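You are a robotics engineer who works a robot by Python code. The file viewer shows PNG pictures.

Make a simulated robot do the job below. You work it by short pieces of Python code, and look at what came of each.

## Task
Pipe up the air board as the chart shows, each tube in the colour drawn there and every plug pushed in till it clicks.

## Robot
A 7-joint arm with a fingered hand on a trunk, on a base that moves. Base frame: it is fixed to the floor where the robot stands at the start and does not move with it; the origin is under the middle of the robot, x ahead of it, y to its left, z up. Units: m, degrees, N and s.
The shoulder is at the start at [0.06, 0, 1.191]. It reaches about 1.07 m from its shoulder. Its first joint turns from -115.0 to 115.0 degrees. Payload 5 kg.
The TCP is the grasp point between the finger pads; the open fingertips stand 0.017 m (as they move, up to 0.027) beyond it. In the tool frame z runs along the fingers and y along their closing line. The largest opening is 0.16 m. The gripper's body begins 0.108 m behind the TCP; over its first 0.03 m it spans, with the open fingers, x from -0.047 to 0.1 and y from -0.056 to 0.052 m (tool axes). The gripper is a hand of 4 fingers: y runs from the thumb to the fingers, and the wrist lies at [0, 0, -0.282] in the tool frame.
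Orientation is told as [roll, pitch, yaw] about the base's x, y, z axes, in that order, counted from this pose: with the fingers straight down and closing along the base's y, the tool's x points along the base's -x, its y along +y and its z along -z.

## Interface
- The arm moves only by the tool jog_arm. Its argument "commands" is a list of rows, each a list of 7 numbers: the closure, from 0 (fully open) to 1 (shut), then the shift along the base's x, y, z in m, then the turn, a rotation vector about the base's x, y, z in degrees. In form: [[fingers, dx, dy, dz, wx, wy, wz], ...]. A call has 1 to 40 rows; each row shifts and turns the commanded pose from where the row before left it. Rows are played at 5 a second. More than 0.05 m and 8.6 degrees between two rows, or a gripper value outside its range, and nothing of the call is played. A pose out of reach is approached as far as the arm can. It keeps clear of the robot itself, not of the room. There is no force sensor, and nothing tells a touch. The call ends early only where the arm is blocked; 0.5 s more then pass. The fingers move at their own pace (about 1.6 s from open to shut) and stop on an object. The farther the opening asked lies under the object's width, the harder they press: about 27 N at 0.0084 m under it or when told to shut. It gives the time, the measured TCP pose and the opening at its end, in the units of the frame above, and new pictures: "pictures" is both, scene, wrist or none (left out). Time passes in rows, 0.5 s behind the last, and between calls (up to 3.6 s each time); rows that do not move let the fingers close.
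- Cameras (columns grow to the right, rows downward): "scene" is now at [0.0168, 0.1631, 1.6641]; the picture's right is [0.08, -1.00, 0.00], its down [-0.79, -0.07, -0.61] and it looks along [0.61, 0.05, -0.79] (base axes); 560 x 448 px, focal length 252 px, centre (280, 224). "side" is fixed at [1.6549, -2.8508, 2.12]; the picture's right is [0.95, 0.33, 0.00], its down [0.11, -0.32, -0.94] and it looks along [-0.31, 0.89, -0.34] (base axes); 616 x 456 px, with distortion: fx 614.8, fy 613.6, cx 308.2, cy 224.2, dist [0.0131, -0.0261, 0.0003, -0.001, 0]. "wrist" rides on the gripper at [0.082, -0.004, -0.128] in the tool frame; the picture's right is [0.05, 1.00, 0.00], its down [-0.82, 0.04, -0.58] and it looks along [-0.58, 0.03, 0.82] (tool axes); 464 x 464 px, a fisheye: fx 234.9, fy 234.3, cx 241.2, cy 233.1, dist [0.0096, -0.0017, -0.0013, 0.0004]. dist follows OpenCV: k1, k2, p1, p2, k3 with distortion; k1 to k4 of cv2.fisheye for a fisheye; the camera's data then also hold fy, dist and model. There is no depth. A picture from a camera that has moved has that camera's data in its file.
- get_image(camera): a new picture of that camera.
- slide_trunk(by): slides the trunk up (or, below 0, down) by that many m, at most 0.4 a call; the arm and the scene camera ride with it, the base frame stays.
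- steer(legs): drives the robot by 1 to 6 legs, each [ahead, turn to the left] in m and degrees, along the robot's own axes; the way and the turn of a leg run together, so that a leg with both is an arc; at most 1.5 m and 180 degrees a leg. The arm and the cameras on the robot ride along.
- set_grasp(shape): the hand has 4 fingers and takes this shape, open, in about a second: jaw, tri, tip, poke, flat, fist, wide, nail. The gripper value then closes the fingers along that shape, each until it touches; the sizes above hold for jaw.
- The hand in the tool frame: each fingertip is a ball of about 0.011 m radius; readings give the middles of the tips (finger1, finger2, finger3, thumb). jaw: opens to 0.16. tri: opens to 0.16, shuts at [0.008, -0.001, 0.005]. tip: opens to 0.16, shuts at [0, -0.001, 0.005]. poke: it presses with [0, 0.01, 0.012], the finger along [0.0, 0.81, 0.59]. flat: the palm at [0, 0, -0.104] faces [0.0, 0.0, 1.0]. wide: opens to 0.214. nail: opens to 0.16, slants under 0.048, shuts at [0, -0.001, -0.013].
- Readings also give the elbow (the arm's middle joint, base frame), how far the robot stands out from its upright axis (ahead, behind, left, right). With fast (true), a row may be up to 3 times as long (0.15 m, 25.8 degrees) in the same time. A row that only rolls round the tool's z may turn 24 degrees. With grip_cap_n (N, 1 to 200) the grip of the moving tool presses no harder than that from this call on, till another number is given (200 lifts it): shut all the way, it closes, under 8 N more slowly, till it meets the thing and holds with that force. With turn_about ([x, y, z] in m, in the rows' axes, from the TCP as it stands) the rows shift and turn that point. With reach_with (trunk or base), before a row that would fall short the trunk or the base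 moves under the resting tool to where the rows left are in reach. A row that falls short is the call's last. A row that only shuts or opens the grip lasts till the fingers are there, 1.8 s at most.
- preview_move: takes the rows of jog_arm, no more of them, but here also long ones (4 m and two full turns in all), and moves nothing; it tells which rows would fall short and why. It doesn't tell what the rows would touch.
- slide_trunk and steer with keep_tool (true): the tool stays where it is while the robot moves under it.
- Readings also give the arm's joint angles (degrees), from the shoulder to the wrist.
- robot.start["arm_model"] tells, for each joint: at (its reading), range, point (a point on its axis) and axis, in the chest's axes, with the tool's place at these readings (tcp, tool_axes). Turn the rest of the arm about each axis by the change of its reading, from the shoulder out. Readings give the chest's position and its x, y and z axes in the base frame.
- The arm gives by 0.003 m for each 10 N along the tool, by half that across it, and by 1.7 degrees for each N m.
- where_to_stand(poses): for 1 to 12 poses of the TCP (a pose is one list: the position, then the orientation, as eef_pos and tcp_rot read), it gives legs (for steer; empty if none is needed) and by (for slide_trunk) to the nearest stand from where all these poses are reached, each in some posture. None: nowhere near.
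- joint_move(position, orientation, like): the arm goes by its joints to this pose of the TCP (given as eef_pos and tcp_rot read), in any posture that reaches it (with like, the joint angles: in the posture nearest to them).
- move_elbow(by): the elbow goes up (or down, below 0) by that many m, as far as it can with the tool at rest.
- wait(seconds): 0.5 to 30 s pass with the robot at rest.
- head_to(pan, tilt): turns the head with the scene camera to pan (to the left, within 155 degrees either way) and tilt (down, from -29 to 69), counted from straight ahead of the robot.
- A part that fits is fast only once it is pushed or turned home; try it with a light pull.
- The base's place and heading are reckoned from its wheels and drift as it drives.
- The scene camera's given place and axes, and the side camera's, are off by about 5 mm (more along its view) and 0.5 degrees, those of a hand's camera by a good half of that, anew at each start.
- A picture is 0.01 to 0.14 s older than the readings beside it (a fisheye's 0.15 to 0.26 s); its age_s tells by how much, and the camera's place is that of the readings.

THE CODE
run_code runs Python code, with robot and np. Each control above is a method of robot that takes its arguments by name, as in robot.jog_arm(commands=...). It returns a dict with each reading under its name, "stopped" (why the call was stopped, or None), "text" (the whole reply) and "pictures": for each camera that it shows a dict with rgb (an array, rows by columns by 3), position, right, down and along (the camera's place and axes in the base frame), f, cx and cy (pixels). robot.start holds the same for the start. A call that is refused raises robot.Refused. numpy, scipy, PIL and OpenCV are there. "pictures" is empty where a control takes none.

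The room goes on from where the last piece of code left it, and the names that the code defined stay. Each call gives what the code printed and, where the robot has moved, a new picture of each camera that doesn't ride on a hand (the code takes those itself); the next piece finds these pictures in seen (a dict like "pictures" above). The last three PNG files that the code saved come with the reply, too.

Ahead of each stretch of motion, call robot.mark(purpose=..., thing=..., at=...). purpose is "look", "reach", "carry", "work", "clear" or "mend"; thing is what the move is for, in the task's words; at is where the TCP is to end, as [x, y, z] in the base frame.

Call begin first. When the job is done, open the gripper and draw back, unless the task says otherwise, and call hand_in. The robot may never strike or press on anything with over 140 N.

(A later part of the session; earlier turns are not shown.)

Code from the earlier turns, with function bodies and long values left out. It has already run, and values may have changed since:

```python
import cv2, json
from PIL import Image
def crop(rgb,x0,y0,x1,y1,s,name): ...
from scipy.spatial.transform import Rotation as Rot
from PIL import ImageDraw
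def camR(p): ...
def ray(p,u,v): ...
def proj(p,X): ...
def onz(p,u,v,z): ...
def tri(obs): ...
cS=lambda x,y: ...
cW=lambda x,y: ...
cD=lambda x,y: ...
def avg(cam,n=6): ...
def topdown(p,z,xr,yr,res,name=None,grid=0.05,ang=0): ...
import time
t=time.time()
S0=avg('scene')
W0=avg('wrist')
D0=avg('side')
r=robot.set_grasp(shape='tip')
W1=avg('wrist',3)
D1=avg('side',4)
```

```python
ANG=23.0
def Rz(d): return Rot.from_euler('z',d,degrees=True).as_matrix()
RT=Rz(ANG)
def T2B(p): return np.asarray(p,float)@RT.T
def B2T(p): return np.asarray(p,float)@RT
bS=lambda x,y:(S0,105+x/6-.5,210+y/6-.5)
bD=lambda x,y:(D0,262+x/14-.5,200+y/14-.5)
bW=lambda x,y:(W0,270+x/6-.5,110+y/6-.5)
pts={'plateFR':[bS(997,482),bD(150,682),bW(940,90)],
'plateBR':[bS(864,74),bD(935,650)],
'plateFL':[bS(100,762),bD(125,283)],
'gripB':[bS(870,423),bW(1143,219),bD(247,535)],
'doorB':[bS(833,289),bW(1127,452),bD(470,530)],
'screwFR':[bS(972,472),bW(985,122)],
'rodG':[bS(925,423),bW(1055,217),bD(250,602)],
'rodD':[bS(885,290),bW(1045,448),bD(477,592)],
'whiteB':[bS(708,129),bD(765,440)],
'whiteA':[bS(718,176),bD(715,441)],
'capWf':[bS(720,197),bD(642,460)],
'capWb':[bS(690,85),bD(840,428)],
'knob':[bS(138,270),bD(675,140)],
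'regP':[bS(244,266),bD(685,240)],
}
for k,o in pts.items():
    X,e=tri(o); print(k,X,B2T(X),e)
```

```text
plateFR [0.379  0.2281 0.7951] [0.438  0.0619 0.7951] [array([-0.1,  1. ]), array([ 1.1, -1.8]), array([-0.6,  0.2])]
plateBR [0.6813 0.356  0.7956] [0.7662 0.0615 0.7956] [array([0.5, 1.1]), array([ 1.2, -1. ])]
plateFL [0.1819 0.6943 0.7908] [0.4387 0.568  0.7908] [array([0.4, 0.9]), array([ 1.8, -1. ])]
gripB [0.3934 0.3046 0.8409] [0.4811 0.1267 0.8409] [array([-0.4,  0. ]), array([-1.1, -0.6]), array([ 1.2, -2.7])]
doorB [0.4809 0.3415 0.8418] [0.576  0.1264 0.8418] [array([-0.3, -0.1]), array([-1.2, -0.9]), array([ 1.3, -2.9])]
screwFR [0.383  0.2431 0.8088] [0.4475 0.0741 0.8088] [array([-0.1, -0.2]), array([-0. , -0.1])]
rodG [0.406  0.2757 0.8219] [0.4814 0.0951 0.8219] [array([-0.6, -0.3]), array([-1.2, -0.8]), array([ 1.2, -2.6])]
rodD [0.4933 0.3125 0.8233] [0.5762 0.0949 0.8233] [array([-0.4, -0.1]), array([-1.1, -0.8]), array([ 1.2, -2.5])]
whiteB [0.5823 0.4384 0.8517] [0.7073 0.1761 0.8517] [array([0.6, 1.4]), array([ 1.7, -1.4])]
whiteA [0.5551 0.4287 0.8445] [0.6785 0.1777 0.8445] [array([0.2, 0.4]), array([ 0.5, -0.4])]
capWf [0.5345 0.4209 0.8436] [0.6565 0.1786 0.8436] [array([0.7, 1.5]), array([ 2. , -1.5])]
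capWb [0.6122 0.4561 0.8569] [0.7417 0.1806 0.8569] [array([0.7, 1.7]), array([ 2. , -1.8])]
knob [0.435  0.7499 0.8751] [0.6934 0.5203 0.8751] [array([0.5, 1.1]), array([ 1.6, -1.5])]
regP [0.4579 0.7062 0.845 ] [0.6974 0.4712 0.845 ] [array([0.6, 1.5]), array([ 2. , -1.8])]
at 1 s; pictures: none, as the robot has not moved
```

```python
pp={'regP':(244,266,.845),'P':(400,230,.845),'RB':(484,188,.845),'RA':(492,236,.845),'YB':(560,168,.845),'YA':(568,213,.845),'GB':(636,148,.845),'GA':(643,195,.845),'WB':(708,129,.845),'WA':(718,176,.845),
'stA':(196,465,.838),'stB':(417,405,.838),'viA':(193,624,.838),'viB':(429,554,.838),'doA':(635,344,.838),'doB':(833,289,.838),'grA':(660,485,.838),'grB':(870,423,.838)}
port0={}
for k,(x,y,z) in pp.items():
    port0[k]=onz(*bS(x,y),z); print(k,port0[k],B2T(port0[k]))
topdown(S0,0.842,(0.38,1.1),(-0.45,0.7),0.0008,'a.png',0.05,ang=ANG)
AM=robot.start['arm_model']
q0=np.array(AM['at']); JP=np.array(AM['point']); JA=np.array(AM['axis']); JA/=np.linalg.norm(JA,axis=1)[:,None]; JR=np.array(AM['range'])
def fk(q,chest=1.1911,full=False):
    R=np.eye(3); t=np.zeros(3); P=[]
    for i in range(7):
        P.append(R@JP[i]+t)
        Ri=Rot.from_rotvec(JA[i]*np.radians(q[i]-q0[i])).as_matrix()
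        t=R@(JP[i]-Ri@JP[i])+t; R=R@Ri
    p=R@np.array(AM['tcp'])+t+[0,0,chest]; Rt=R@np.array(AM['tool_axes']).T
    if full: return p,Rt,np.array(P)+[0,0,chest]
    return p,Rt
R0=np.diag([-1.,1,-1])
def rpy2R(e): return Rot.from_euler('xyz',e,degrees=True).as_matrix()@R0
def R2rpy(R): return Rot.from_matrix(R@R0.T).as_euler('xyz',degrees=True)
print(fk(r['joint angles']))
```

```text
regP [0.4639 0.7111 0.845 ] [0.7048 0.4734 0.845 ]
P [0.4981 0.6228 0.845 ] [0.7018 0.3786 0.845 ]
RB [0.5342 0.5794 0.845 ] [0.7181 0.3247 0.845 ]
RA [0.4987 0.5628 0.845 ] [0.6789 0.3232 0.845 ]
YB [0.5539 0.5345 0.845 ] [0.7187 0.2756 0.845 ]
YA [0.5198 0.5194 0.845 ] [0.6815 0.275  0.845 ]
GB [0.574  0.4888 0.845 ] [0.7193 0.2256 0.845 ]
GA [0.5376 0.4747 0.845 ] [0.6803 0.227  0.845 ]
WB [0.5934 0.4445 0.845 ] [0.7199 0.1773 0.845 ]
WA [0.5564 0.4295 0.845 ] [0.68   0.1779 0.845 ]
stA [0.3359 0.6886 0.838 ] [0.5783 0.5026 0.838 ]
stB [0.3836 0.5739 0.838 ] [0.5774 0.3784 0.838 ]
viA [0.2474 0.6509 0.838 ] [0.4821 0.5024 0.838 ]
viB [0.2961 0.5364 0.838 ] [0.4821 0.378  0.838 ]
doA [0.4344 0.455  0.838 ] [0.5776 0.2491 0.838 ]
doB [0.4827 0.3411 0.838 ] [0.5776 0.1253 0.838 ]
grA [0.3467 0.4177 0.838 ] [0.4824 0.249  0.838 ]
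grB [0.395  0.3036 0.838 ] [0.4822 0.1251 0.838 ]
(array([ 0.4636, -0.1574,  1.0867]), array([[-1.    ,  0.0002,  0.0008],
       [ 0.0002,  1.    , -0.0006],
       [-0.0008, -0.0006, -1.    ]]))
at 1 s; pictures: a.png
```

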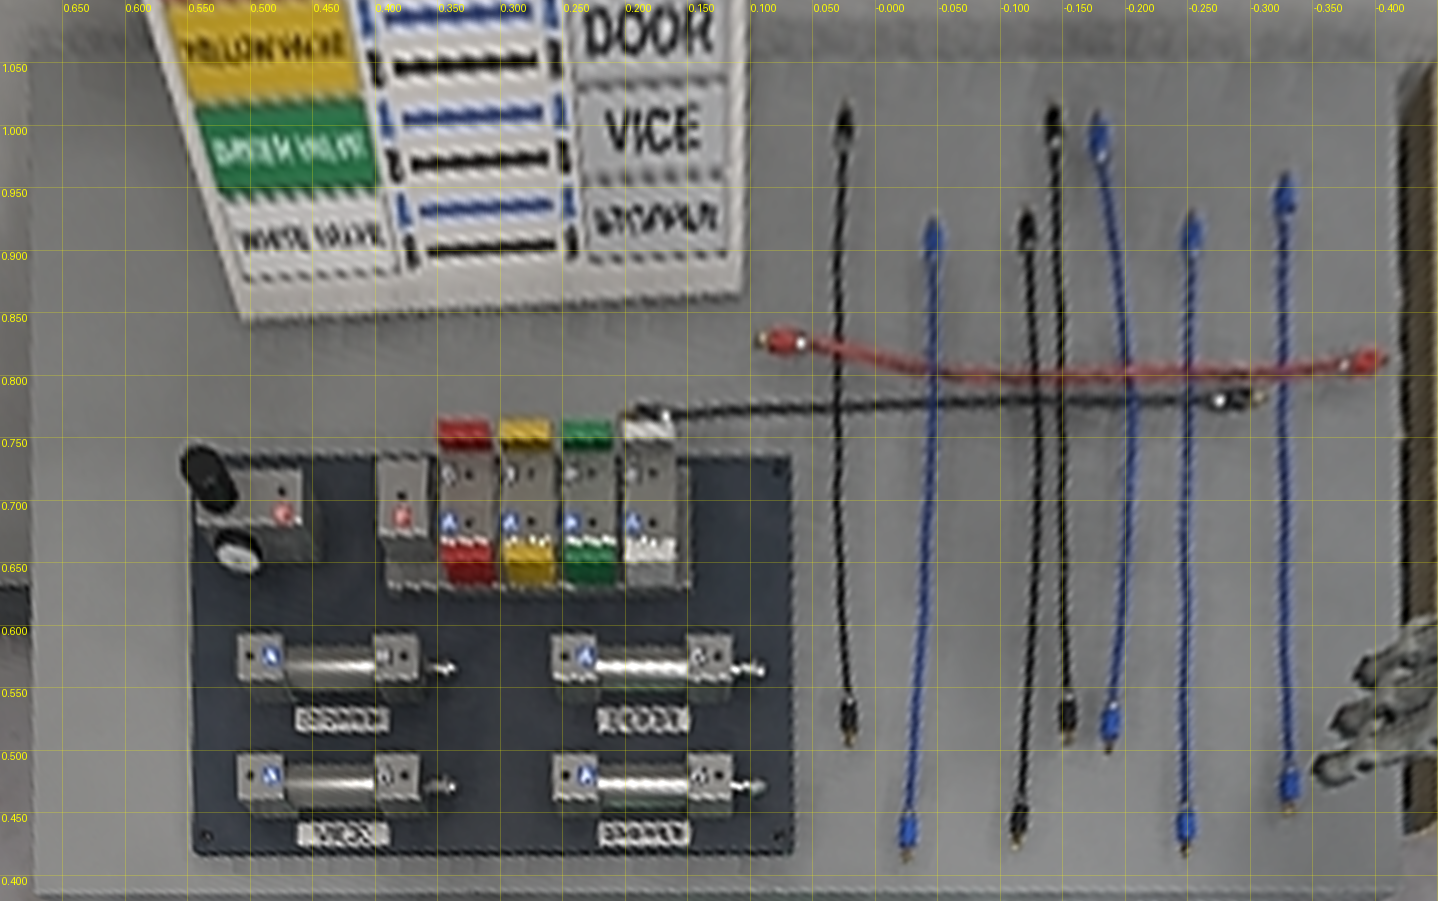

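```python
UP=np.array([0,0,1.])
def hdir(deg): return np.array([np.cos(np.radians(deg)),np.sin(np.radians(deg)),0])
def Rtool(head,tilt):
    # head: base heading of the plug's tip when it lies flat (= side of the wrist at insertion); tilt>0: fingers lean toward head (pick), tilt<0: insertion
    p=hdir(head); t=np.radians(tilt)
    z=np.sin(t)*p-np.cos(t)*UP; x=-np.cos(t)*p-np.sin(t)*UP
    return np.stack([x,np.cross(z,x),z],1)
def fkJ(q,chest,base):
    R=np.eye(3); t=np.zeros(3); P=[];A=[]
    for i in range(7):
        P.append(R@JP[i]+t); A.append(R@JA[i])
        Ri=Rot.from_rotvec(JA[i]*np.radians(q[i]-q0[i])).as_matrix()
        t=R@(JP[i]-Ri@JP[i])+t; R=R@Ri
    p=R@np.array(AM['tcp'])+t; Rt=R@np.array(AM['tool_axes']).T
    J=np.array([np.r_[np.cross(a,p-o),a] for a,o in zip(A,P)]).T
    return p+[base[0],base[1],chest],Rt,J,np.array(P)+[base[0],base[1],chest]
def ik(p,R,q,chest=1.1911,base=(0,0),it=60):
    q=np.array(q,float)
    for i in range(it):
        pc,Rc,J,P=fkJ(q,chest,base)
        e=np.r_[p-pc,0.3*Rot.from_matrix(R@Rc.T).as_rotvec()]
        if np.linalg.norm(e)<1e-4: break
        J=J.copy(); J[3:]*=0.3
        dq=np.degrees(J.T@np.linalg.solve(J@J.T+1e-4*np.eye(6),e))
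        dq*=min(1,15/np.abs(dq).max()); q=np.clip(q+dq,JR[:,0],JR[:,1])
    return q,np.linalg.norm(e)
def ikall(p,R,chest=1.1911,base=(0,0)):
    az=-np.degrees(np.arctan2(p[1]-base[1],p[0]-base[0]-0.06)); out=[]
    for q5 in (-100,0,100):
        for q6 in (-60,60):
            for q7 in (-100,0,100):
                q,e=ik(p,R,[az,45,0,80,q5,q6,q7],chest,base)
                if e<1e-3: out.append(q)
    out.sort(key=lambda q:abs(q[2])); res=[]
    for q in out:
        if not any(np.sign(q[5])==np.sign(o[5]) and abs(q[6]-o[6])<100 and abs(q[4]-o[4])<100 for o in res): res.append(q)
    return res
b=(0.12,0)
tests={'redL':([0.778,0.408,0.80],Rtool(106,33)),'redR':([0.954,-0.055,0.80],Rtool(-63,33)),
'near k1':([0.501,0.229,0.80],Rtool(205,33)),'near b4':([0.6035,-0.14,0.80],Rtool(205,33)),'far b2':([1.04,0.22,0.80],Rtool(30,33)),
'2nd':(T2B([0.8,-0.05,0.80]),Rtool(-55,33)),
'P -15':(port0['P']+[0,0,.012],Rtool(203-15,-57)),'reg -15':(port0['regP']+[0,0,.012],Rtool(203-15,-57)),'RB 55':(port0['RB']+[0,0,.012],Rtool(203+55,-57)),'WA 0':(port0['WA']+[0,0,.012],Rtool(203,-57)),
'grB':(port0['grB']+[0,0,.012],Rtool(203-6,-57)),'grA':(port0['grA']+[0,0,.012],Rtool(203-6,-57)),'viA':(port0['viA']+[0,0,.012],Rtool(203-6,-57))}
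for k,(p,R) in tests.items():
    print(k,np.round(R2rpy(R),1))
    for q in ikall(np.array(p),R,base=b): print('    ',np.round(q))
print(robot.where_to_stand(poses=[list(map(float,p))+list(map(float,R2rpy(R))) for p,R in list(tests.values())[:12]])['text'])
```

```text
redL [  0. -33. 106.]
     [ -24.   71.   -3.   62. -117.  -62.   -8.]
     [-24.  71.  -3.  62.  30.  62. 139.]
     [  4.  85.  56.  62. 164. -57.  29.]
redR [  0. -33. -63.]
     [ -7.  74.  -0.  56. -58.  54.  -5.]
     [   2.   75.   18.   56.  132.  -63. -147.]
     [ -30.   86.  -54.   56. -135.  -51.  168.]
near k1 [   0.  -33. -155.]
     [-32.  56.   1.  99. -15.  68.  76.]
     [ -39.   56.   -8.   99. -148.  -69.  -73.]
     [  0.  68.  43.  99. 164. -80. -30.]
near b4 [   0.  -33. -155.]
     [  9.  58.   1.  94. -41.  69.  55.]
     [  -6.   59.  -18.   94. -164.  -66. -103.]
     [ 22.  60.  18.  94. 164. -76. -74.]
far b2 [  0. -33.  30.]
     [ -14.   81.   -7.   42.   25.   34. -139.]
     [  -8.   81.    9.   42. -164.  -31.   69.]
     [ -1.  83.  28.  42. 164. -32.  84.]
2nd [  0. -33. -55.]
     [-39.  63.  -1.  81. -60.  57.  23.]
     [ -28.   64.   16.   81.  137.  -66. -116.]
     [ -63.   71.  -37.   81. -164.  -47. -159.]
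P -15 [   0.   57. -172.]
     [ -82.   63.    0.   86. -102.   64. -144.]
     [-81.  63.   1.  86. 112. -64.  71.]
reg -15 [   0.   57. -172.]
     [ -86.   73.   -1.   64.  -91.   68. -161.]
     [-84.  73.   2.  64. 124. -71.  58.]
RB 55 [   0.   57. -102.]
     [-50.  54.  -1. 113. 131.  54. -95.]
     [-50.  54.  -1. 113. -20. -54. 114.]
     [-103.   90.  -65.  113.    8.  -93. -172.]
     [  6.  91.  65. 113.  25. -34.  -3.]
WA 0 [   0.   57. -157.]
     [-64.  51.   1. 128.  60. -67. 107.]
     [ -74.   52.  -10.  128. -154.   60. -100.]
grB [   0.   57. -163.]
     [ -89.   54.    3.  146. -138.   79.  -91.]
     [-87.  54.   5. 146.  87. -81. 133.]
     [ -33.   79.   44.  146.  164.  149. -161.]
grA [   0.   57. -163.]
     [ -97.   52.    3.  130. -119.   70. -107.]
     [-96.  52.   4. 130. 100. -71. 112.]
viA [   0.   57. -163.]
     [-105.   65.    0.   84.  127.  -72.   74.]
     [-106.   65.   -1.   84.  -92.   72. -146.]
legs: [[0.0, 14.0], [0.3092, 0.0], [0.0, -14.0]]
by: 0.1
at 1 s; pictures: scene, side
```

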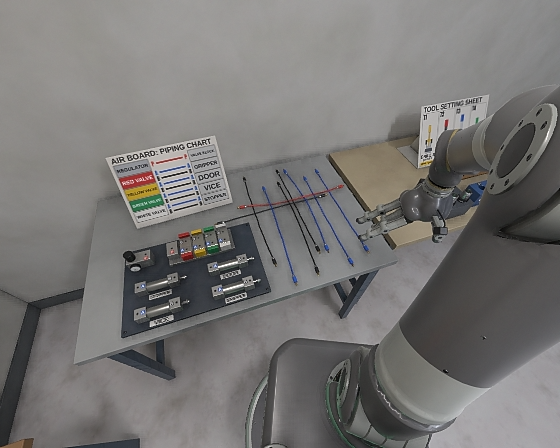

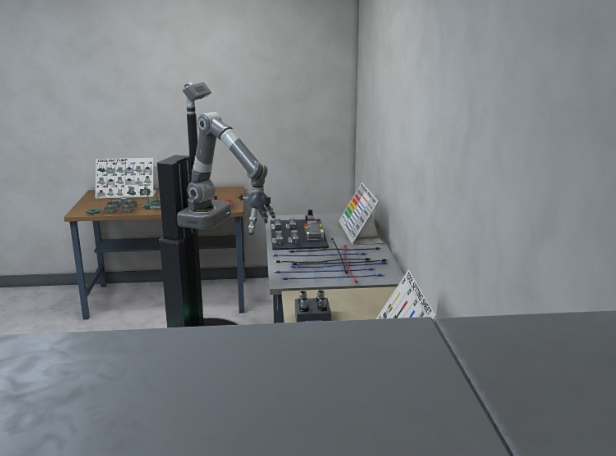

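```python
robot.mark(purpose='reach',thing='red tube plug',at=[0.78,0.405,0.80])
r=robot.steer(legs=[[0.075,23]]); print(r['text'])
W2=avg('wrist',3); crop(W2['rgb'],0,0,464,464,2.2,'a.png')
S2=avg('scene',3)
topdown(S2,0.795,(0.38,1.15),(-0.5,0.7),0.0008,'b.png',0.05,ang=ANG)
```

```text
clock: 2.5
eef_pos: [0.5626, 0.0508, 1.0865]
tcp_rot: [0.0, 0.0, 22.8]
opening: 0.1601
shape: tip
fingertips: [[0.0293, 0.1235, -0.0148], [-0.0002, 0.0903, 0.0062], [-0.0294, 0.1236, -0.0144], [0.0006, -0.0929, 0.0043]]
joint angles: [14.1, 8.1, -7.7, 118.3, -15.7, 62.9, -129.4]
elbow: [0.2234, 0.046, 1.5672]
trunk travel left (down, up): [-0.8, 0.19]
robot x, y, heading: [0.076, 0.0171, 22.9]
stands out: [0.53, 0.302, 0.345, 0.345]
chest position: [0.0729, 0.0144, 1.1912]
chest axes: [[0.921, 0.3896, 0.0004], [-0.3896, 0.921, 0.0003], [-0.0003, -0.0004, 1.0]]
head pan, tilt: [4.9, 52.3]
at 3 s; pictures: scene, side, a.png, b.png
```

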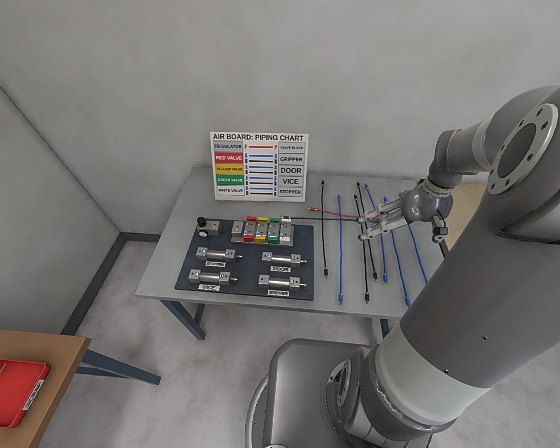

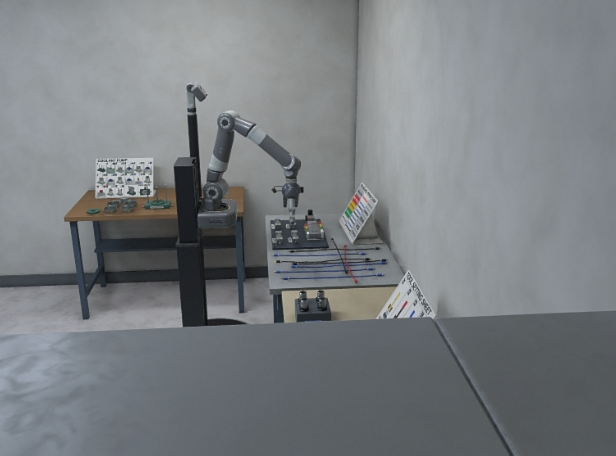

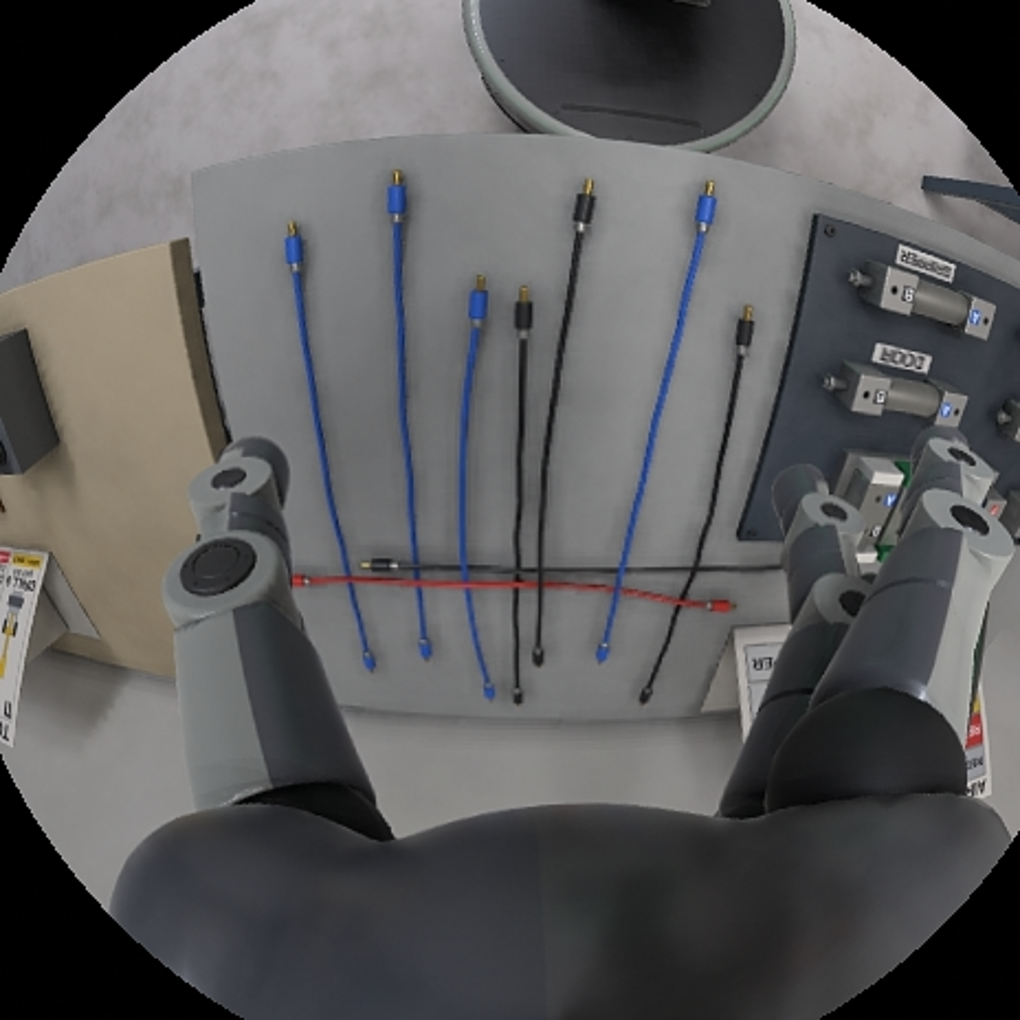

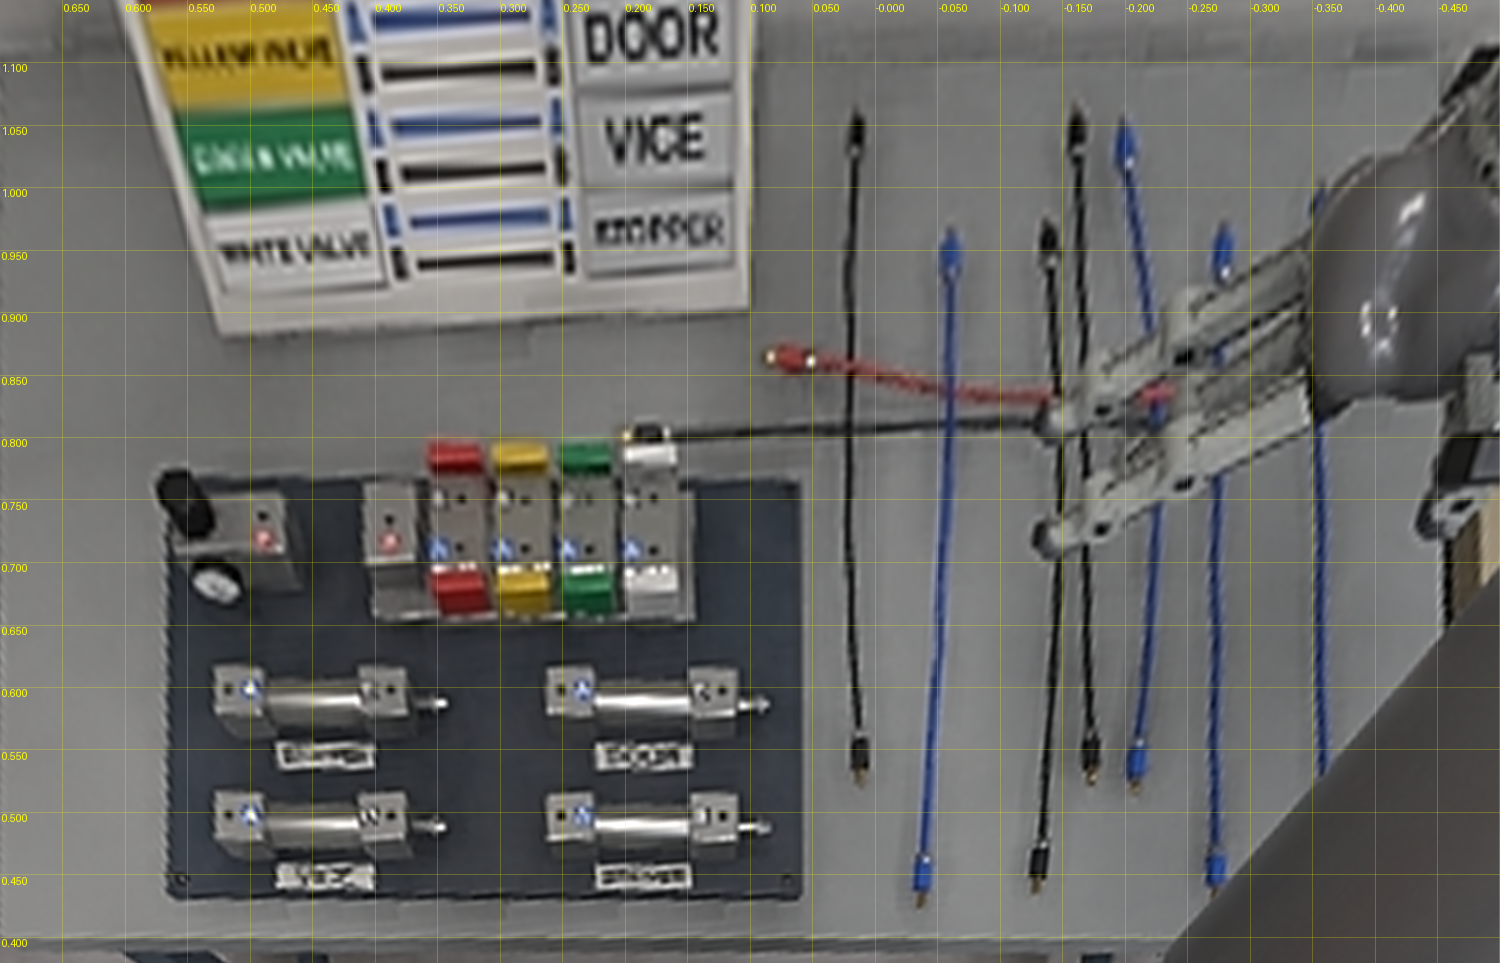

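```python
W2=avg('wrist',6)
crop(W2['rgb'],130,235,350,300,6,'a.png')
crop(W2['rgb'],200,70,464,200,5,'b.png')
crop(S2['rgb'],205,125,315,205,10,'c.png')
```

```text
at 3 s; pictures: a.png, b.png, c.png
```

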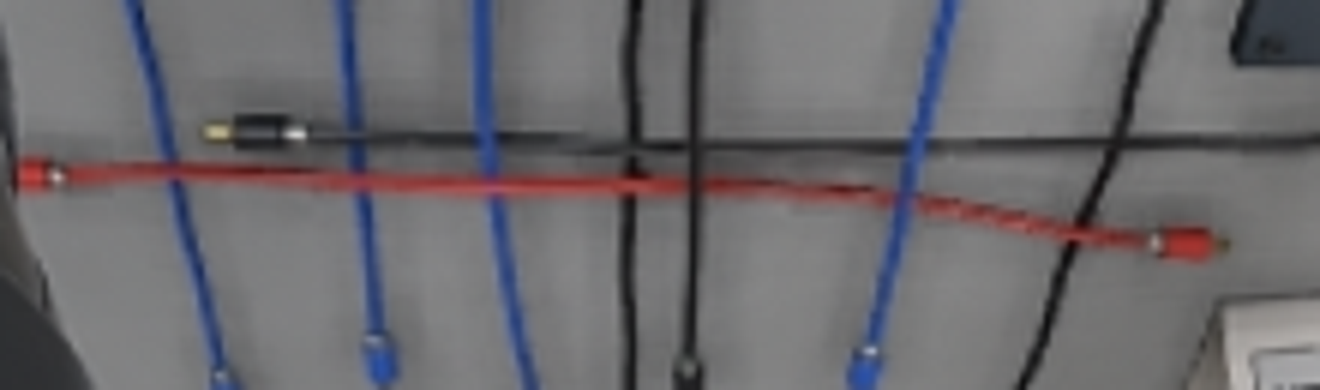

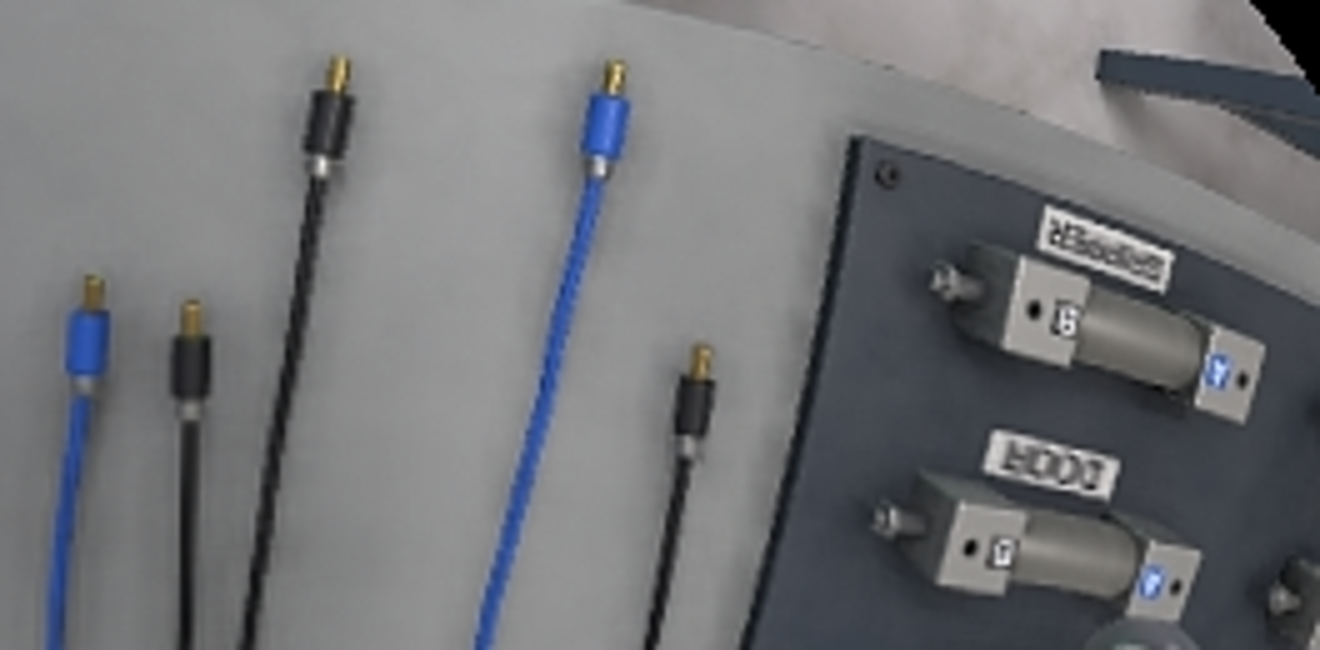

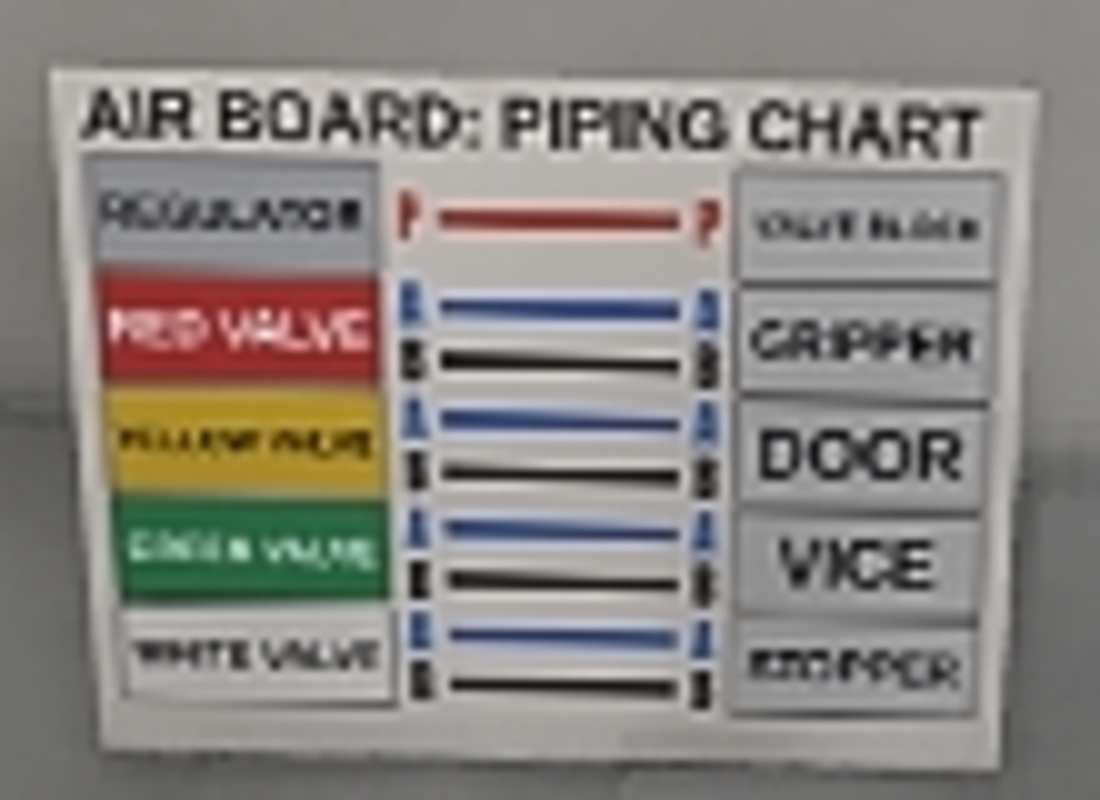

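```python
from scipy.spatial.transform import Slerp
ST={'r':r,'c':0.0}
def cur():
    r=ST['r']; return np.array(r['eef_pos']),rpy2R(r['tcp_rot'])
ST['cmd']=cur()
def mkrows(way,c=None,v=0.04,w=7.5,ease=True,start=None,cspan=(0,1)):
    # way: list of (p,R); smooth rows from the commanded pose through them
    p0,Ra=start or ST['cmd']; P=[np.array(p0)]+[np.array(p,float) for p,_ in way]; Rs=Rot.from_matrix([Ra]+[R for _,R in way])
    L=[max(np.linalg.norm(P[i+1]-P[i])/v,np.degrees((Rs[i+1]*Rs[i].inv()).magnitude())/w,1e-6) for i in range(len(way))]
    s=np.r_[0,np.cumsum(L)]; tot=s[-1]; n=max(1,int(np.ceil(tot)))
    if ease and n>=3:
        n=int(np.ceil(tot+1.0)); wts=np.ones(n); wts[0]=wts[-1]=0.5
    else: wts=np.ones(n)
    u=np.minimum(np.cumsum(wts)/wts.sum()*tot,tot)
    sl=Slerp(s,Rs); P=np.array(P); rows=[]; pp_=P[0]; Rp=Rs[0]; c0=ST['c']; c1=c0 if c is None else c
    for k,x in enumerate(u):
        p=np.array([np.interp(x,s,P[:,j]) for j in range(3)]); R=sl(x)
        f=np.clip(((k+1)/n-cspan[0])/(cspan[1]-cspan[0]),0,1)
        rows.append([float(c0+(c1-c0)*f)]+list(map(float,p-pp_))+list(map(float,np.degrees((R*Rp.inv()).as_rotvec())))); pp_=p; Rp=R
    return rows
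LOG=[]
def play(rows,**kw):
    for i in range(0,len(rows),40):
        ch=rows[i:i+40]; r=robot.jog_arm(commands=ch,**kw); ST['r']=r; ST['c']=ch[-1][0]
        p,R=ST['cmd']
        for row in ch: p=p+row[1:4]; R=Rot.from_rotvec(np.radians(row[4:7])).as_matrix()@R
        ST['cmd']=(p,R); LOG.append((r['clock'],p,R,r['eef_pos'],r['tcp_rot']))
        if r['stopped']:
            print('STOPPED',r['stopped']); ST['cmd']=cur(); break
    return r
def status():
    r=ST['r']; p,R=cur(); pc,Rc=ST['cmd']
    print('t',r['clock'],'tcp',p,'T',B2T(p),'rot',r['tcp_rot'],'open',r['opening'],'| meas-cmd mm',np.round((p-pc)*1e3,1),'deg',np.round(np.degrees(Rot.from_matrix(R@Rc.T).as_rotvec()),2),'q',r['joint angles'])
def go(way,c=None,v=0.04,w=7.5,cspan=(0,1),**kw):
    r=play(mkrows(way,c,v,w,cspan=cspan),**kw); status(); return r
VIEWS=[]
def shot(n=2,name=None,s=2.2):
    p=avg('wrist',n); p['eef']=cur(); p['tips']=np.array(ST['r']['fingertips']); p['q']=ST['r']['joint angles']; p['open']=ST['r']['opening']; VIEWS.append(p)
    if name: crop(p['rgb'],0,0,464,464,s,name)
    return p
V0=shot(4)
c2=lambda x,y:(V0,200+x/5-.5,70+y/5-.5)
for z in (0.79,0.795,0.80):
    tip=onz(*c2(341,57),z); bf=onz(*c2(333,92),z); bb=onz(*c2(324,157),z); fb=onz(*c2(320,178),z)
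    print(z,tip,bf,bb,fb,np.linalg.norm(tip-bf),np.linalg.norm(bb-bf),np.linalg.norm(bb-fb),np.degrees(np.arctan2(*(tip-fb)[1::-1])))
plug=(bf+bb)/2; plug[2]=0.795
p0,Rs=cur()
Rg=Rtool(201,40)
way=[(p0+(plug+[0,0,.11]-p0)*f, Rtool(22.8+(-159-22.8)*f,40*f**2)) for f in np.linspace(0,1,7)[1:]]
rows=mkrows(way,c=0.8); print(len(rows))
print(robot.preview_move(commands=rows)['text'])
```

```text
0.79 [0.4557 0.0505 0.79  ] [0.4682 0.0538 0.79  ] [0.4905 0.0618 0.79  ] [0.4979 0.0641 0.79  ] 0.012954807392058778 0.023682573488452423 0.007735734205206309 -162.17432514963318
0.795 [0.456  0.0501 0.795 ] [0.4684 0.0534 0.795 ] [0.4904 0.0613 0.795 ] [0.4978 0.0635 0.795 ] 0.012802182422783826 0.023403561076948503 0.007644596903071462 -162.17432514963315
0.8 [0.4564 0.0497 0.8   ] [0.4686 0.053  0.8   ] [0.4904 0.0608 0.8   ] [0.4976 0.063  0.8   ] 0.012649557453508873 0.023124548665444583 0.007553459600936609 -162.1743251496332
26
every row is in reach
fingertips at the last pose, as now bent (base frame): [[0.554, -0.047, 0.896], [0.508, -0.029, 0.899], [0.511, -0.064, 0.935], [0.443, 0.142, 0.901]]
at 3 s; pictures: scene, side
```

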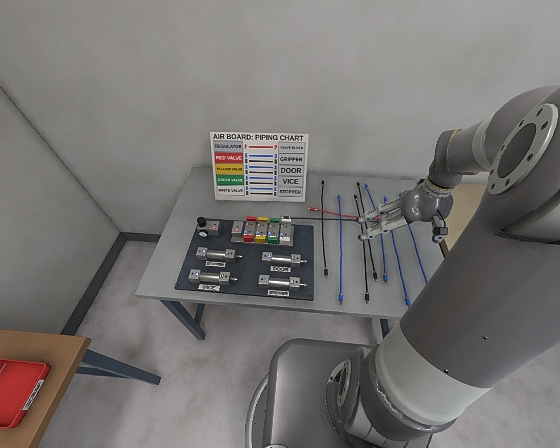

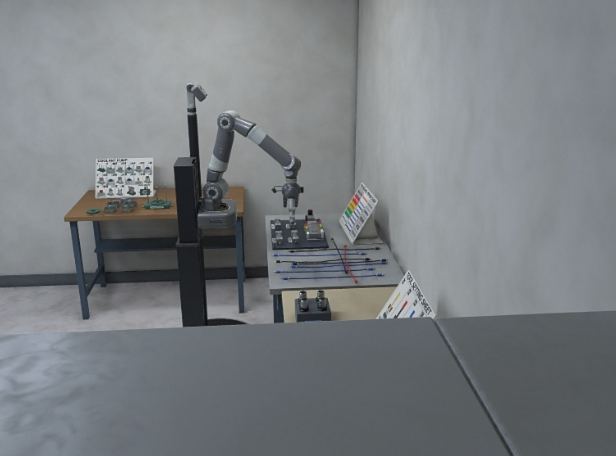

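```python
robot.mark(purpose='reach',thing='black tube, near plug',at=[0.479,0.057,0.80])
for i,(a,b_) in enumerate([(0,9),(9,18),(18,26)]):
    play(rows[a:b_]); status(); print(ST['r']['fingertips']); shot(3,'abc'[i]+'.png')
```

```text
t 4.8 tcp [0.5334 0.0522 1.0219] T [ 0.5114 -0.1604  1.0219] rot [-0.1, -4.8, -40.7] open 0.1186 | meas-cmd mm [-0.2 -0.7 -1.3] deg [ 0.12  0.1  -0.06] q [6.0, 8.4, -13.1, 129.6, -14.3, 45.1, -55.0]
[[0.0306, 0.1244, -0.0143], [0.0, 0.0691, 0.0061], [-0.0297, 0.1246, -0.0147], [0.0003, -0.0717, 0.0041]]
t 7.1 tcp [0.5023 0.0543 0.9572] T [ 0.4836 -0.1463  0.9572] rot [-0.5, -20.3, -106.2] open 0.0696 | meas-cmd mm [-1.3 -0.8 -0.4] deg [ 0.04 -0.06 -0.1 ] q [-13.4, 23.4, -23.4, 127.0, -25.1, 49.8, 26.6]
[[0.0305, 0.1226, -0.013], [0.0004, 0.0437, 0.0055], [-0.0303, 0.1224, -0.0128], [0.0002, -0.0489, 0.0036]]
t 9.2 tcp [0.4794 0.0564 0.9027] T [ 0.4633 -0.1354  0.9027] rot [-0.2, -40.1, -159.2] open 0.0306 | meas-cmd mm [-0.1 -0.5 -2.3] deg [ 0.11  0.15 -0.33] q [-7.2, 47.6, -26.3, 106.2, -14.2, 82.5, 43.7]
[[0.0304, 0.1203, -0.0111], [0.0001, 0.0205, 0.0047], [-0.0295, 0.1219, -0.0131], [-0.0001, -0.0265, 0.0023]]
at 9 s; pictures: scene, side, a.png, b.png, c.png
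```

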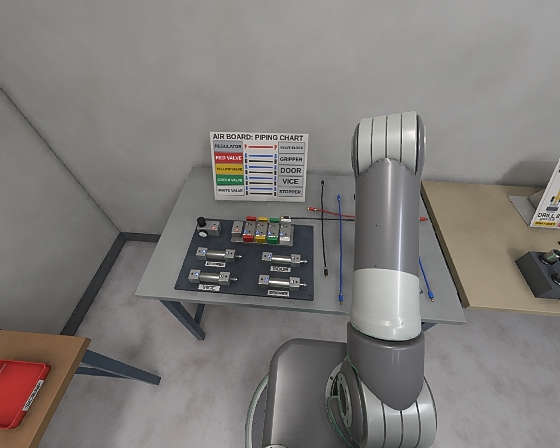

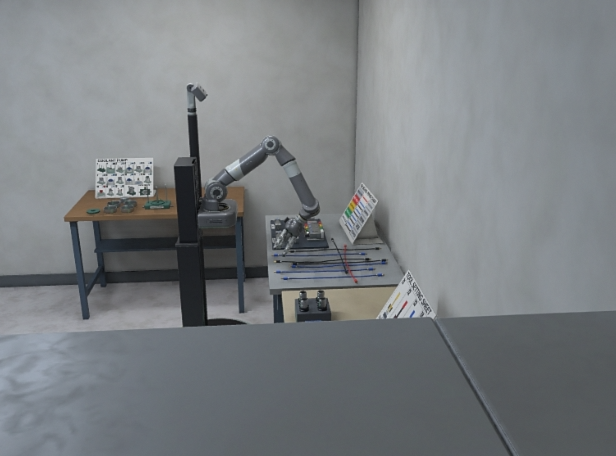

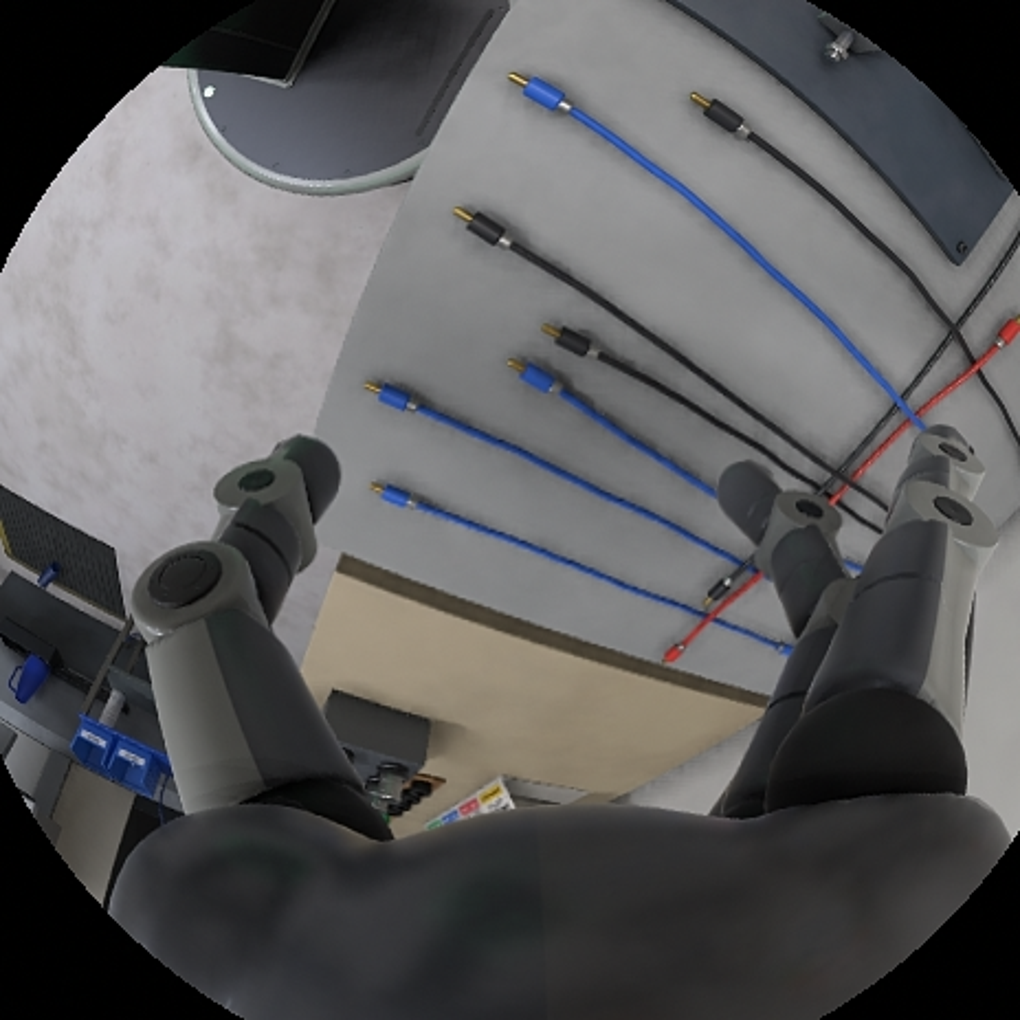

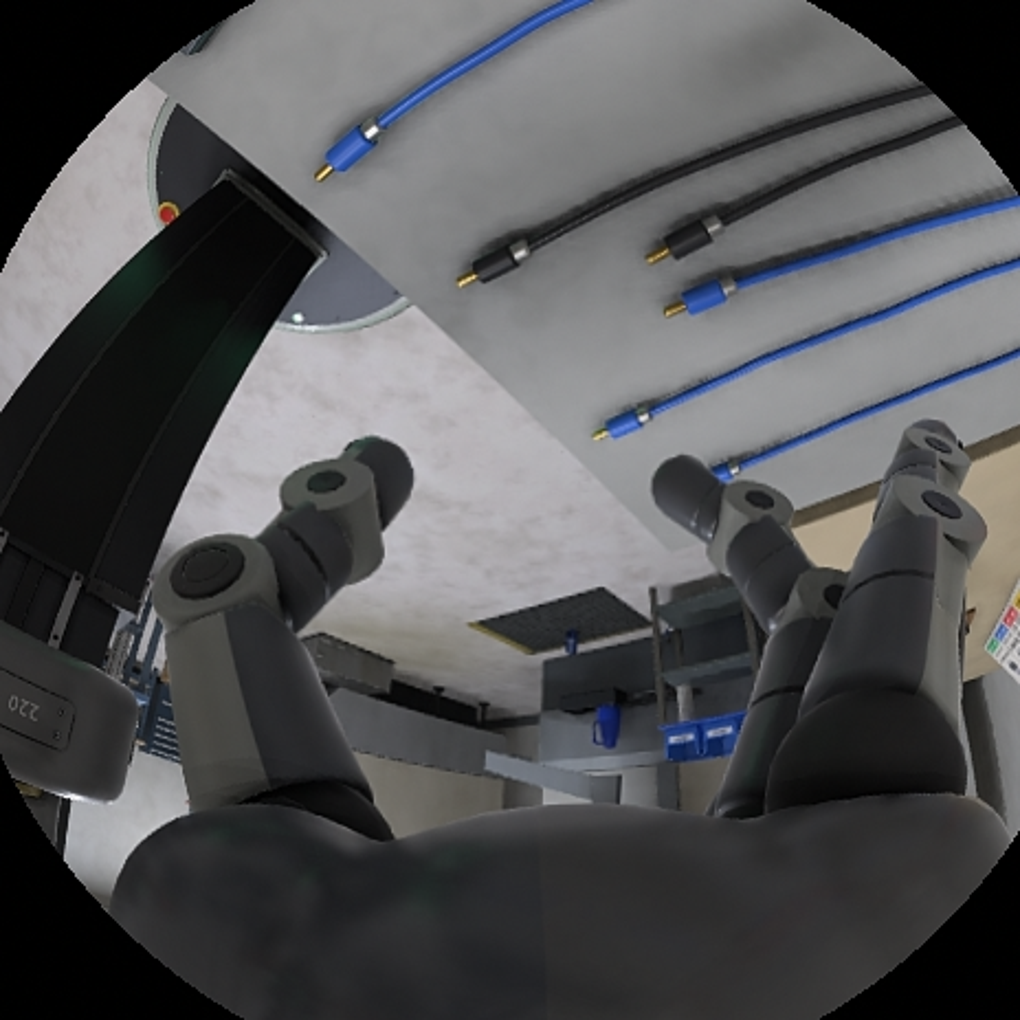

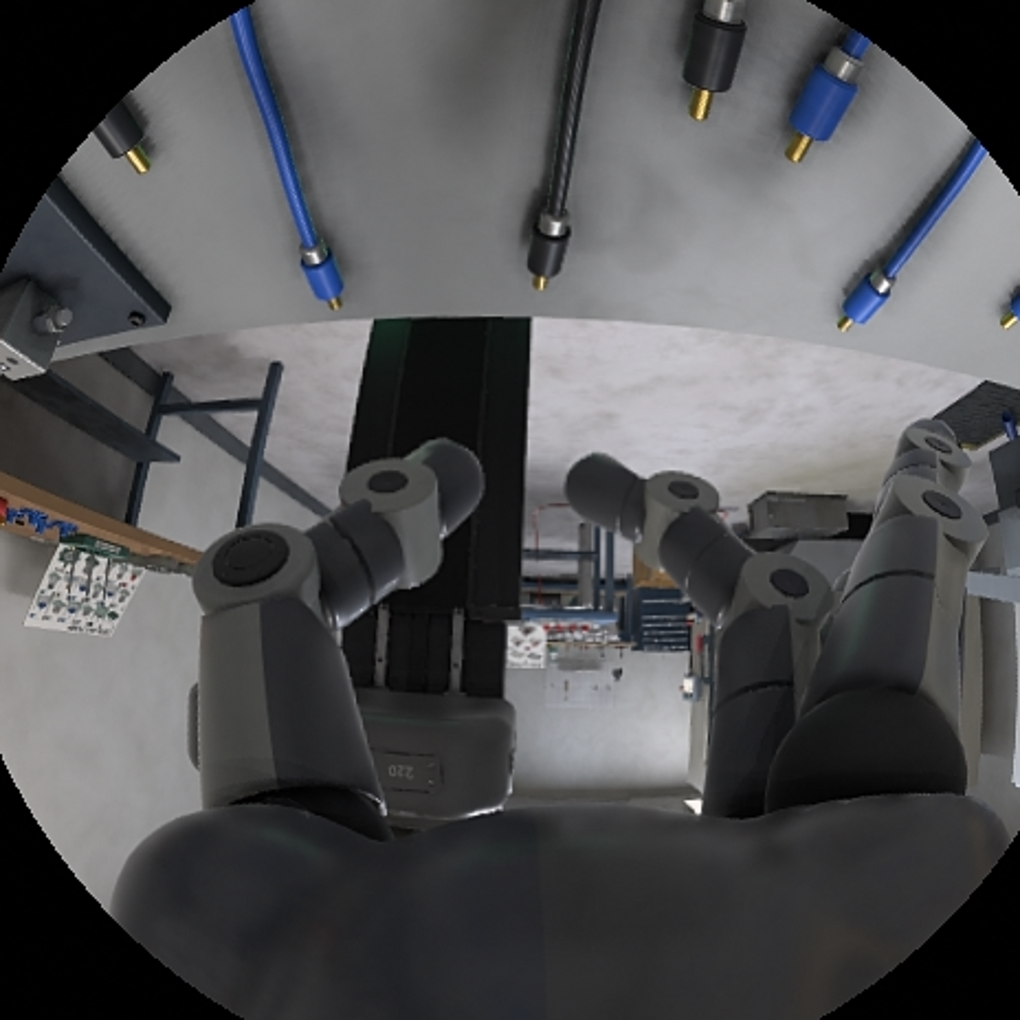

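```python
from scipy.ndimage import map_coordinates, gaussian_filter
for V in VIEWS:
    p,R=V['eef']; print(np.round((V['position']-p)@R*1e3,1), np.round(camR(V)@R,4).tolist(), V['age_s'])
man={'k2':{0:((200+341/5,70+57/5),(200+322/5,70+167/5)),1:((453/2.2,210/2.2),(504/2.2,242/2.2)),2:((458/2.2,284/2.2),(519/2.2,251/2.2)),3:((541/2.2,287/2.2),(553/2.2,222/2.2))},
'b1':{0:((200+617/5,70+60/5),(200+599/5,70+167/5)),1:((509/2.2,76/2.2),(565/2.2,105/2.2)),2:((316/2.2,179/2.2),(372/2.2,130/2.2)),3:((337/2.2,306/2.2),(314/2.2,254/2.2))},
'k3':{0:((200+192/5,70+299/5),(200+190/5,70+409/5)),1:((543/2.2,327/2.2),(594/2.2,352/2.2)),2:((647/2.2,261/2.2),(711/2.2,226/2.2)),3:((700/2.2,117/2.2),(724/2.2,8/2.2))},
'b2':{0:((200+94/5,70+275/5),(200+85/5,70+385/5)),1:((509/2.2,362/2.2),(556/2.2,387/2.2)),2:((665/2.2,313/2.2),(727/2.2,285/2.2)),3:((794/2.2,158/2.2),(843/2.2,66/2.2))},
'b3':{0:((397/2.2,170/2.2),(398/2.2,218/2.2)),1:((365/2.2,385/2.2),(412/2.2,405/2.2)),2:((594/2.2,437/2.2),(644/2.2,413/2.2)),3:((841/2.2,328/2.2),(881/2.2,282/2.2))},
}
PL={}
for k,o in man.items():
    t,e1=tri([(VIEWS[i],o[i][0][0]-.5,o[i][0][1]-.5) for i in o]); f,e2=tri([(VIEWS[i],o[i][1][0]-.5,o[i][1][1]-.5) for i in o])
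    print(k,t,f,np.linalg.norm(t-f),np.array(e1).ravel()); u=(t-f)/np.linalg.norm(t-f); PL[k]=(f+u*0.0155,u)
crop(VIEWS[3]['rgb'],225,0,405,140,7,'a.png')
```

```text
[  81.6   -2.4 -127.9] [[0.0535, 0.9986, 0.0005], [-0.8156, 0.044, -0.5769], [-0.5761, 0.0304, 0.8168]] 0.185
[  82.4   -2.  -128.2] [[0.0503, 0.9987, 0.0001], [-0.8131, 0.041, -0.5807], [-0.5799, 0.0291, 0.8141]] 0.2
[  83.4   -4.9 -127.6] [[0.0529, 0.9986, -0.0019], [-0.8161, 0.0421, -0.5764], [-0.5755, 0.0321, 0.8172]] 0.206
[  81.8   -4.4 -130.2] [[0.0521, 0.9986, -0.0015], [-0.8147, 0.0417, -0.5783], [-0.5775, 0.0314, 0.8158]] 0.21
k2 [0.4586 0.0482 0.8086] [0.4948 0.0594 0.8088] 0.03793929900329687 [-0.9  0.5 -1.1 -0.8  1.2  0.8 -1.3 -0.3]
b1 [0.412  0.1287 0.8081] [0.4475 0.1415 0.8091] 0.03776949639588471 [-1.   1.  -1.5 -1.4  1.2  0.1 -1.   0.2]
k3 [0.5569 0.0413 0.8081] [0.5912 0.0579 0.8104] 0.03815818380170467 [-1.3  0.8 -1.8 -0.4  1.7  1.  -1.6 -0.3]
b2 [0.5631 0.0082 0.8096] [0.5985 0.0219 0.8108] 0.037955440696680734 [-1.   1.1 -1.1 -0.6  1.2  1.1 -1.3 -0.3]
b3 [ 0.5097 -0.0839  0.8092] [ 0.5445 -0.0677  0.8104] 0.038415665637037175 [-0.1  0.5 -0.6 -0.9  0.8  0.7 -0.4 -0.2]
at 9 s; pictures: a.png
```

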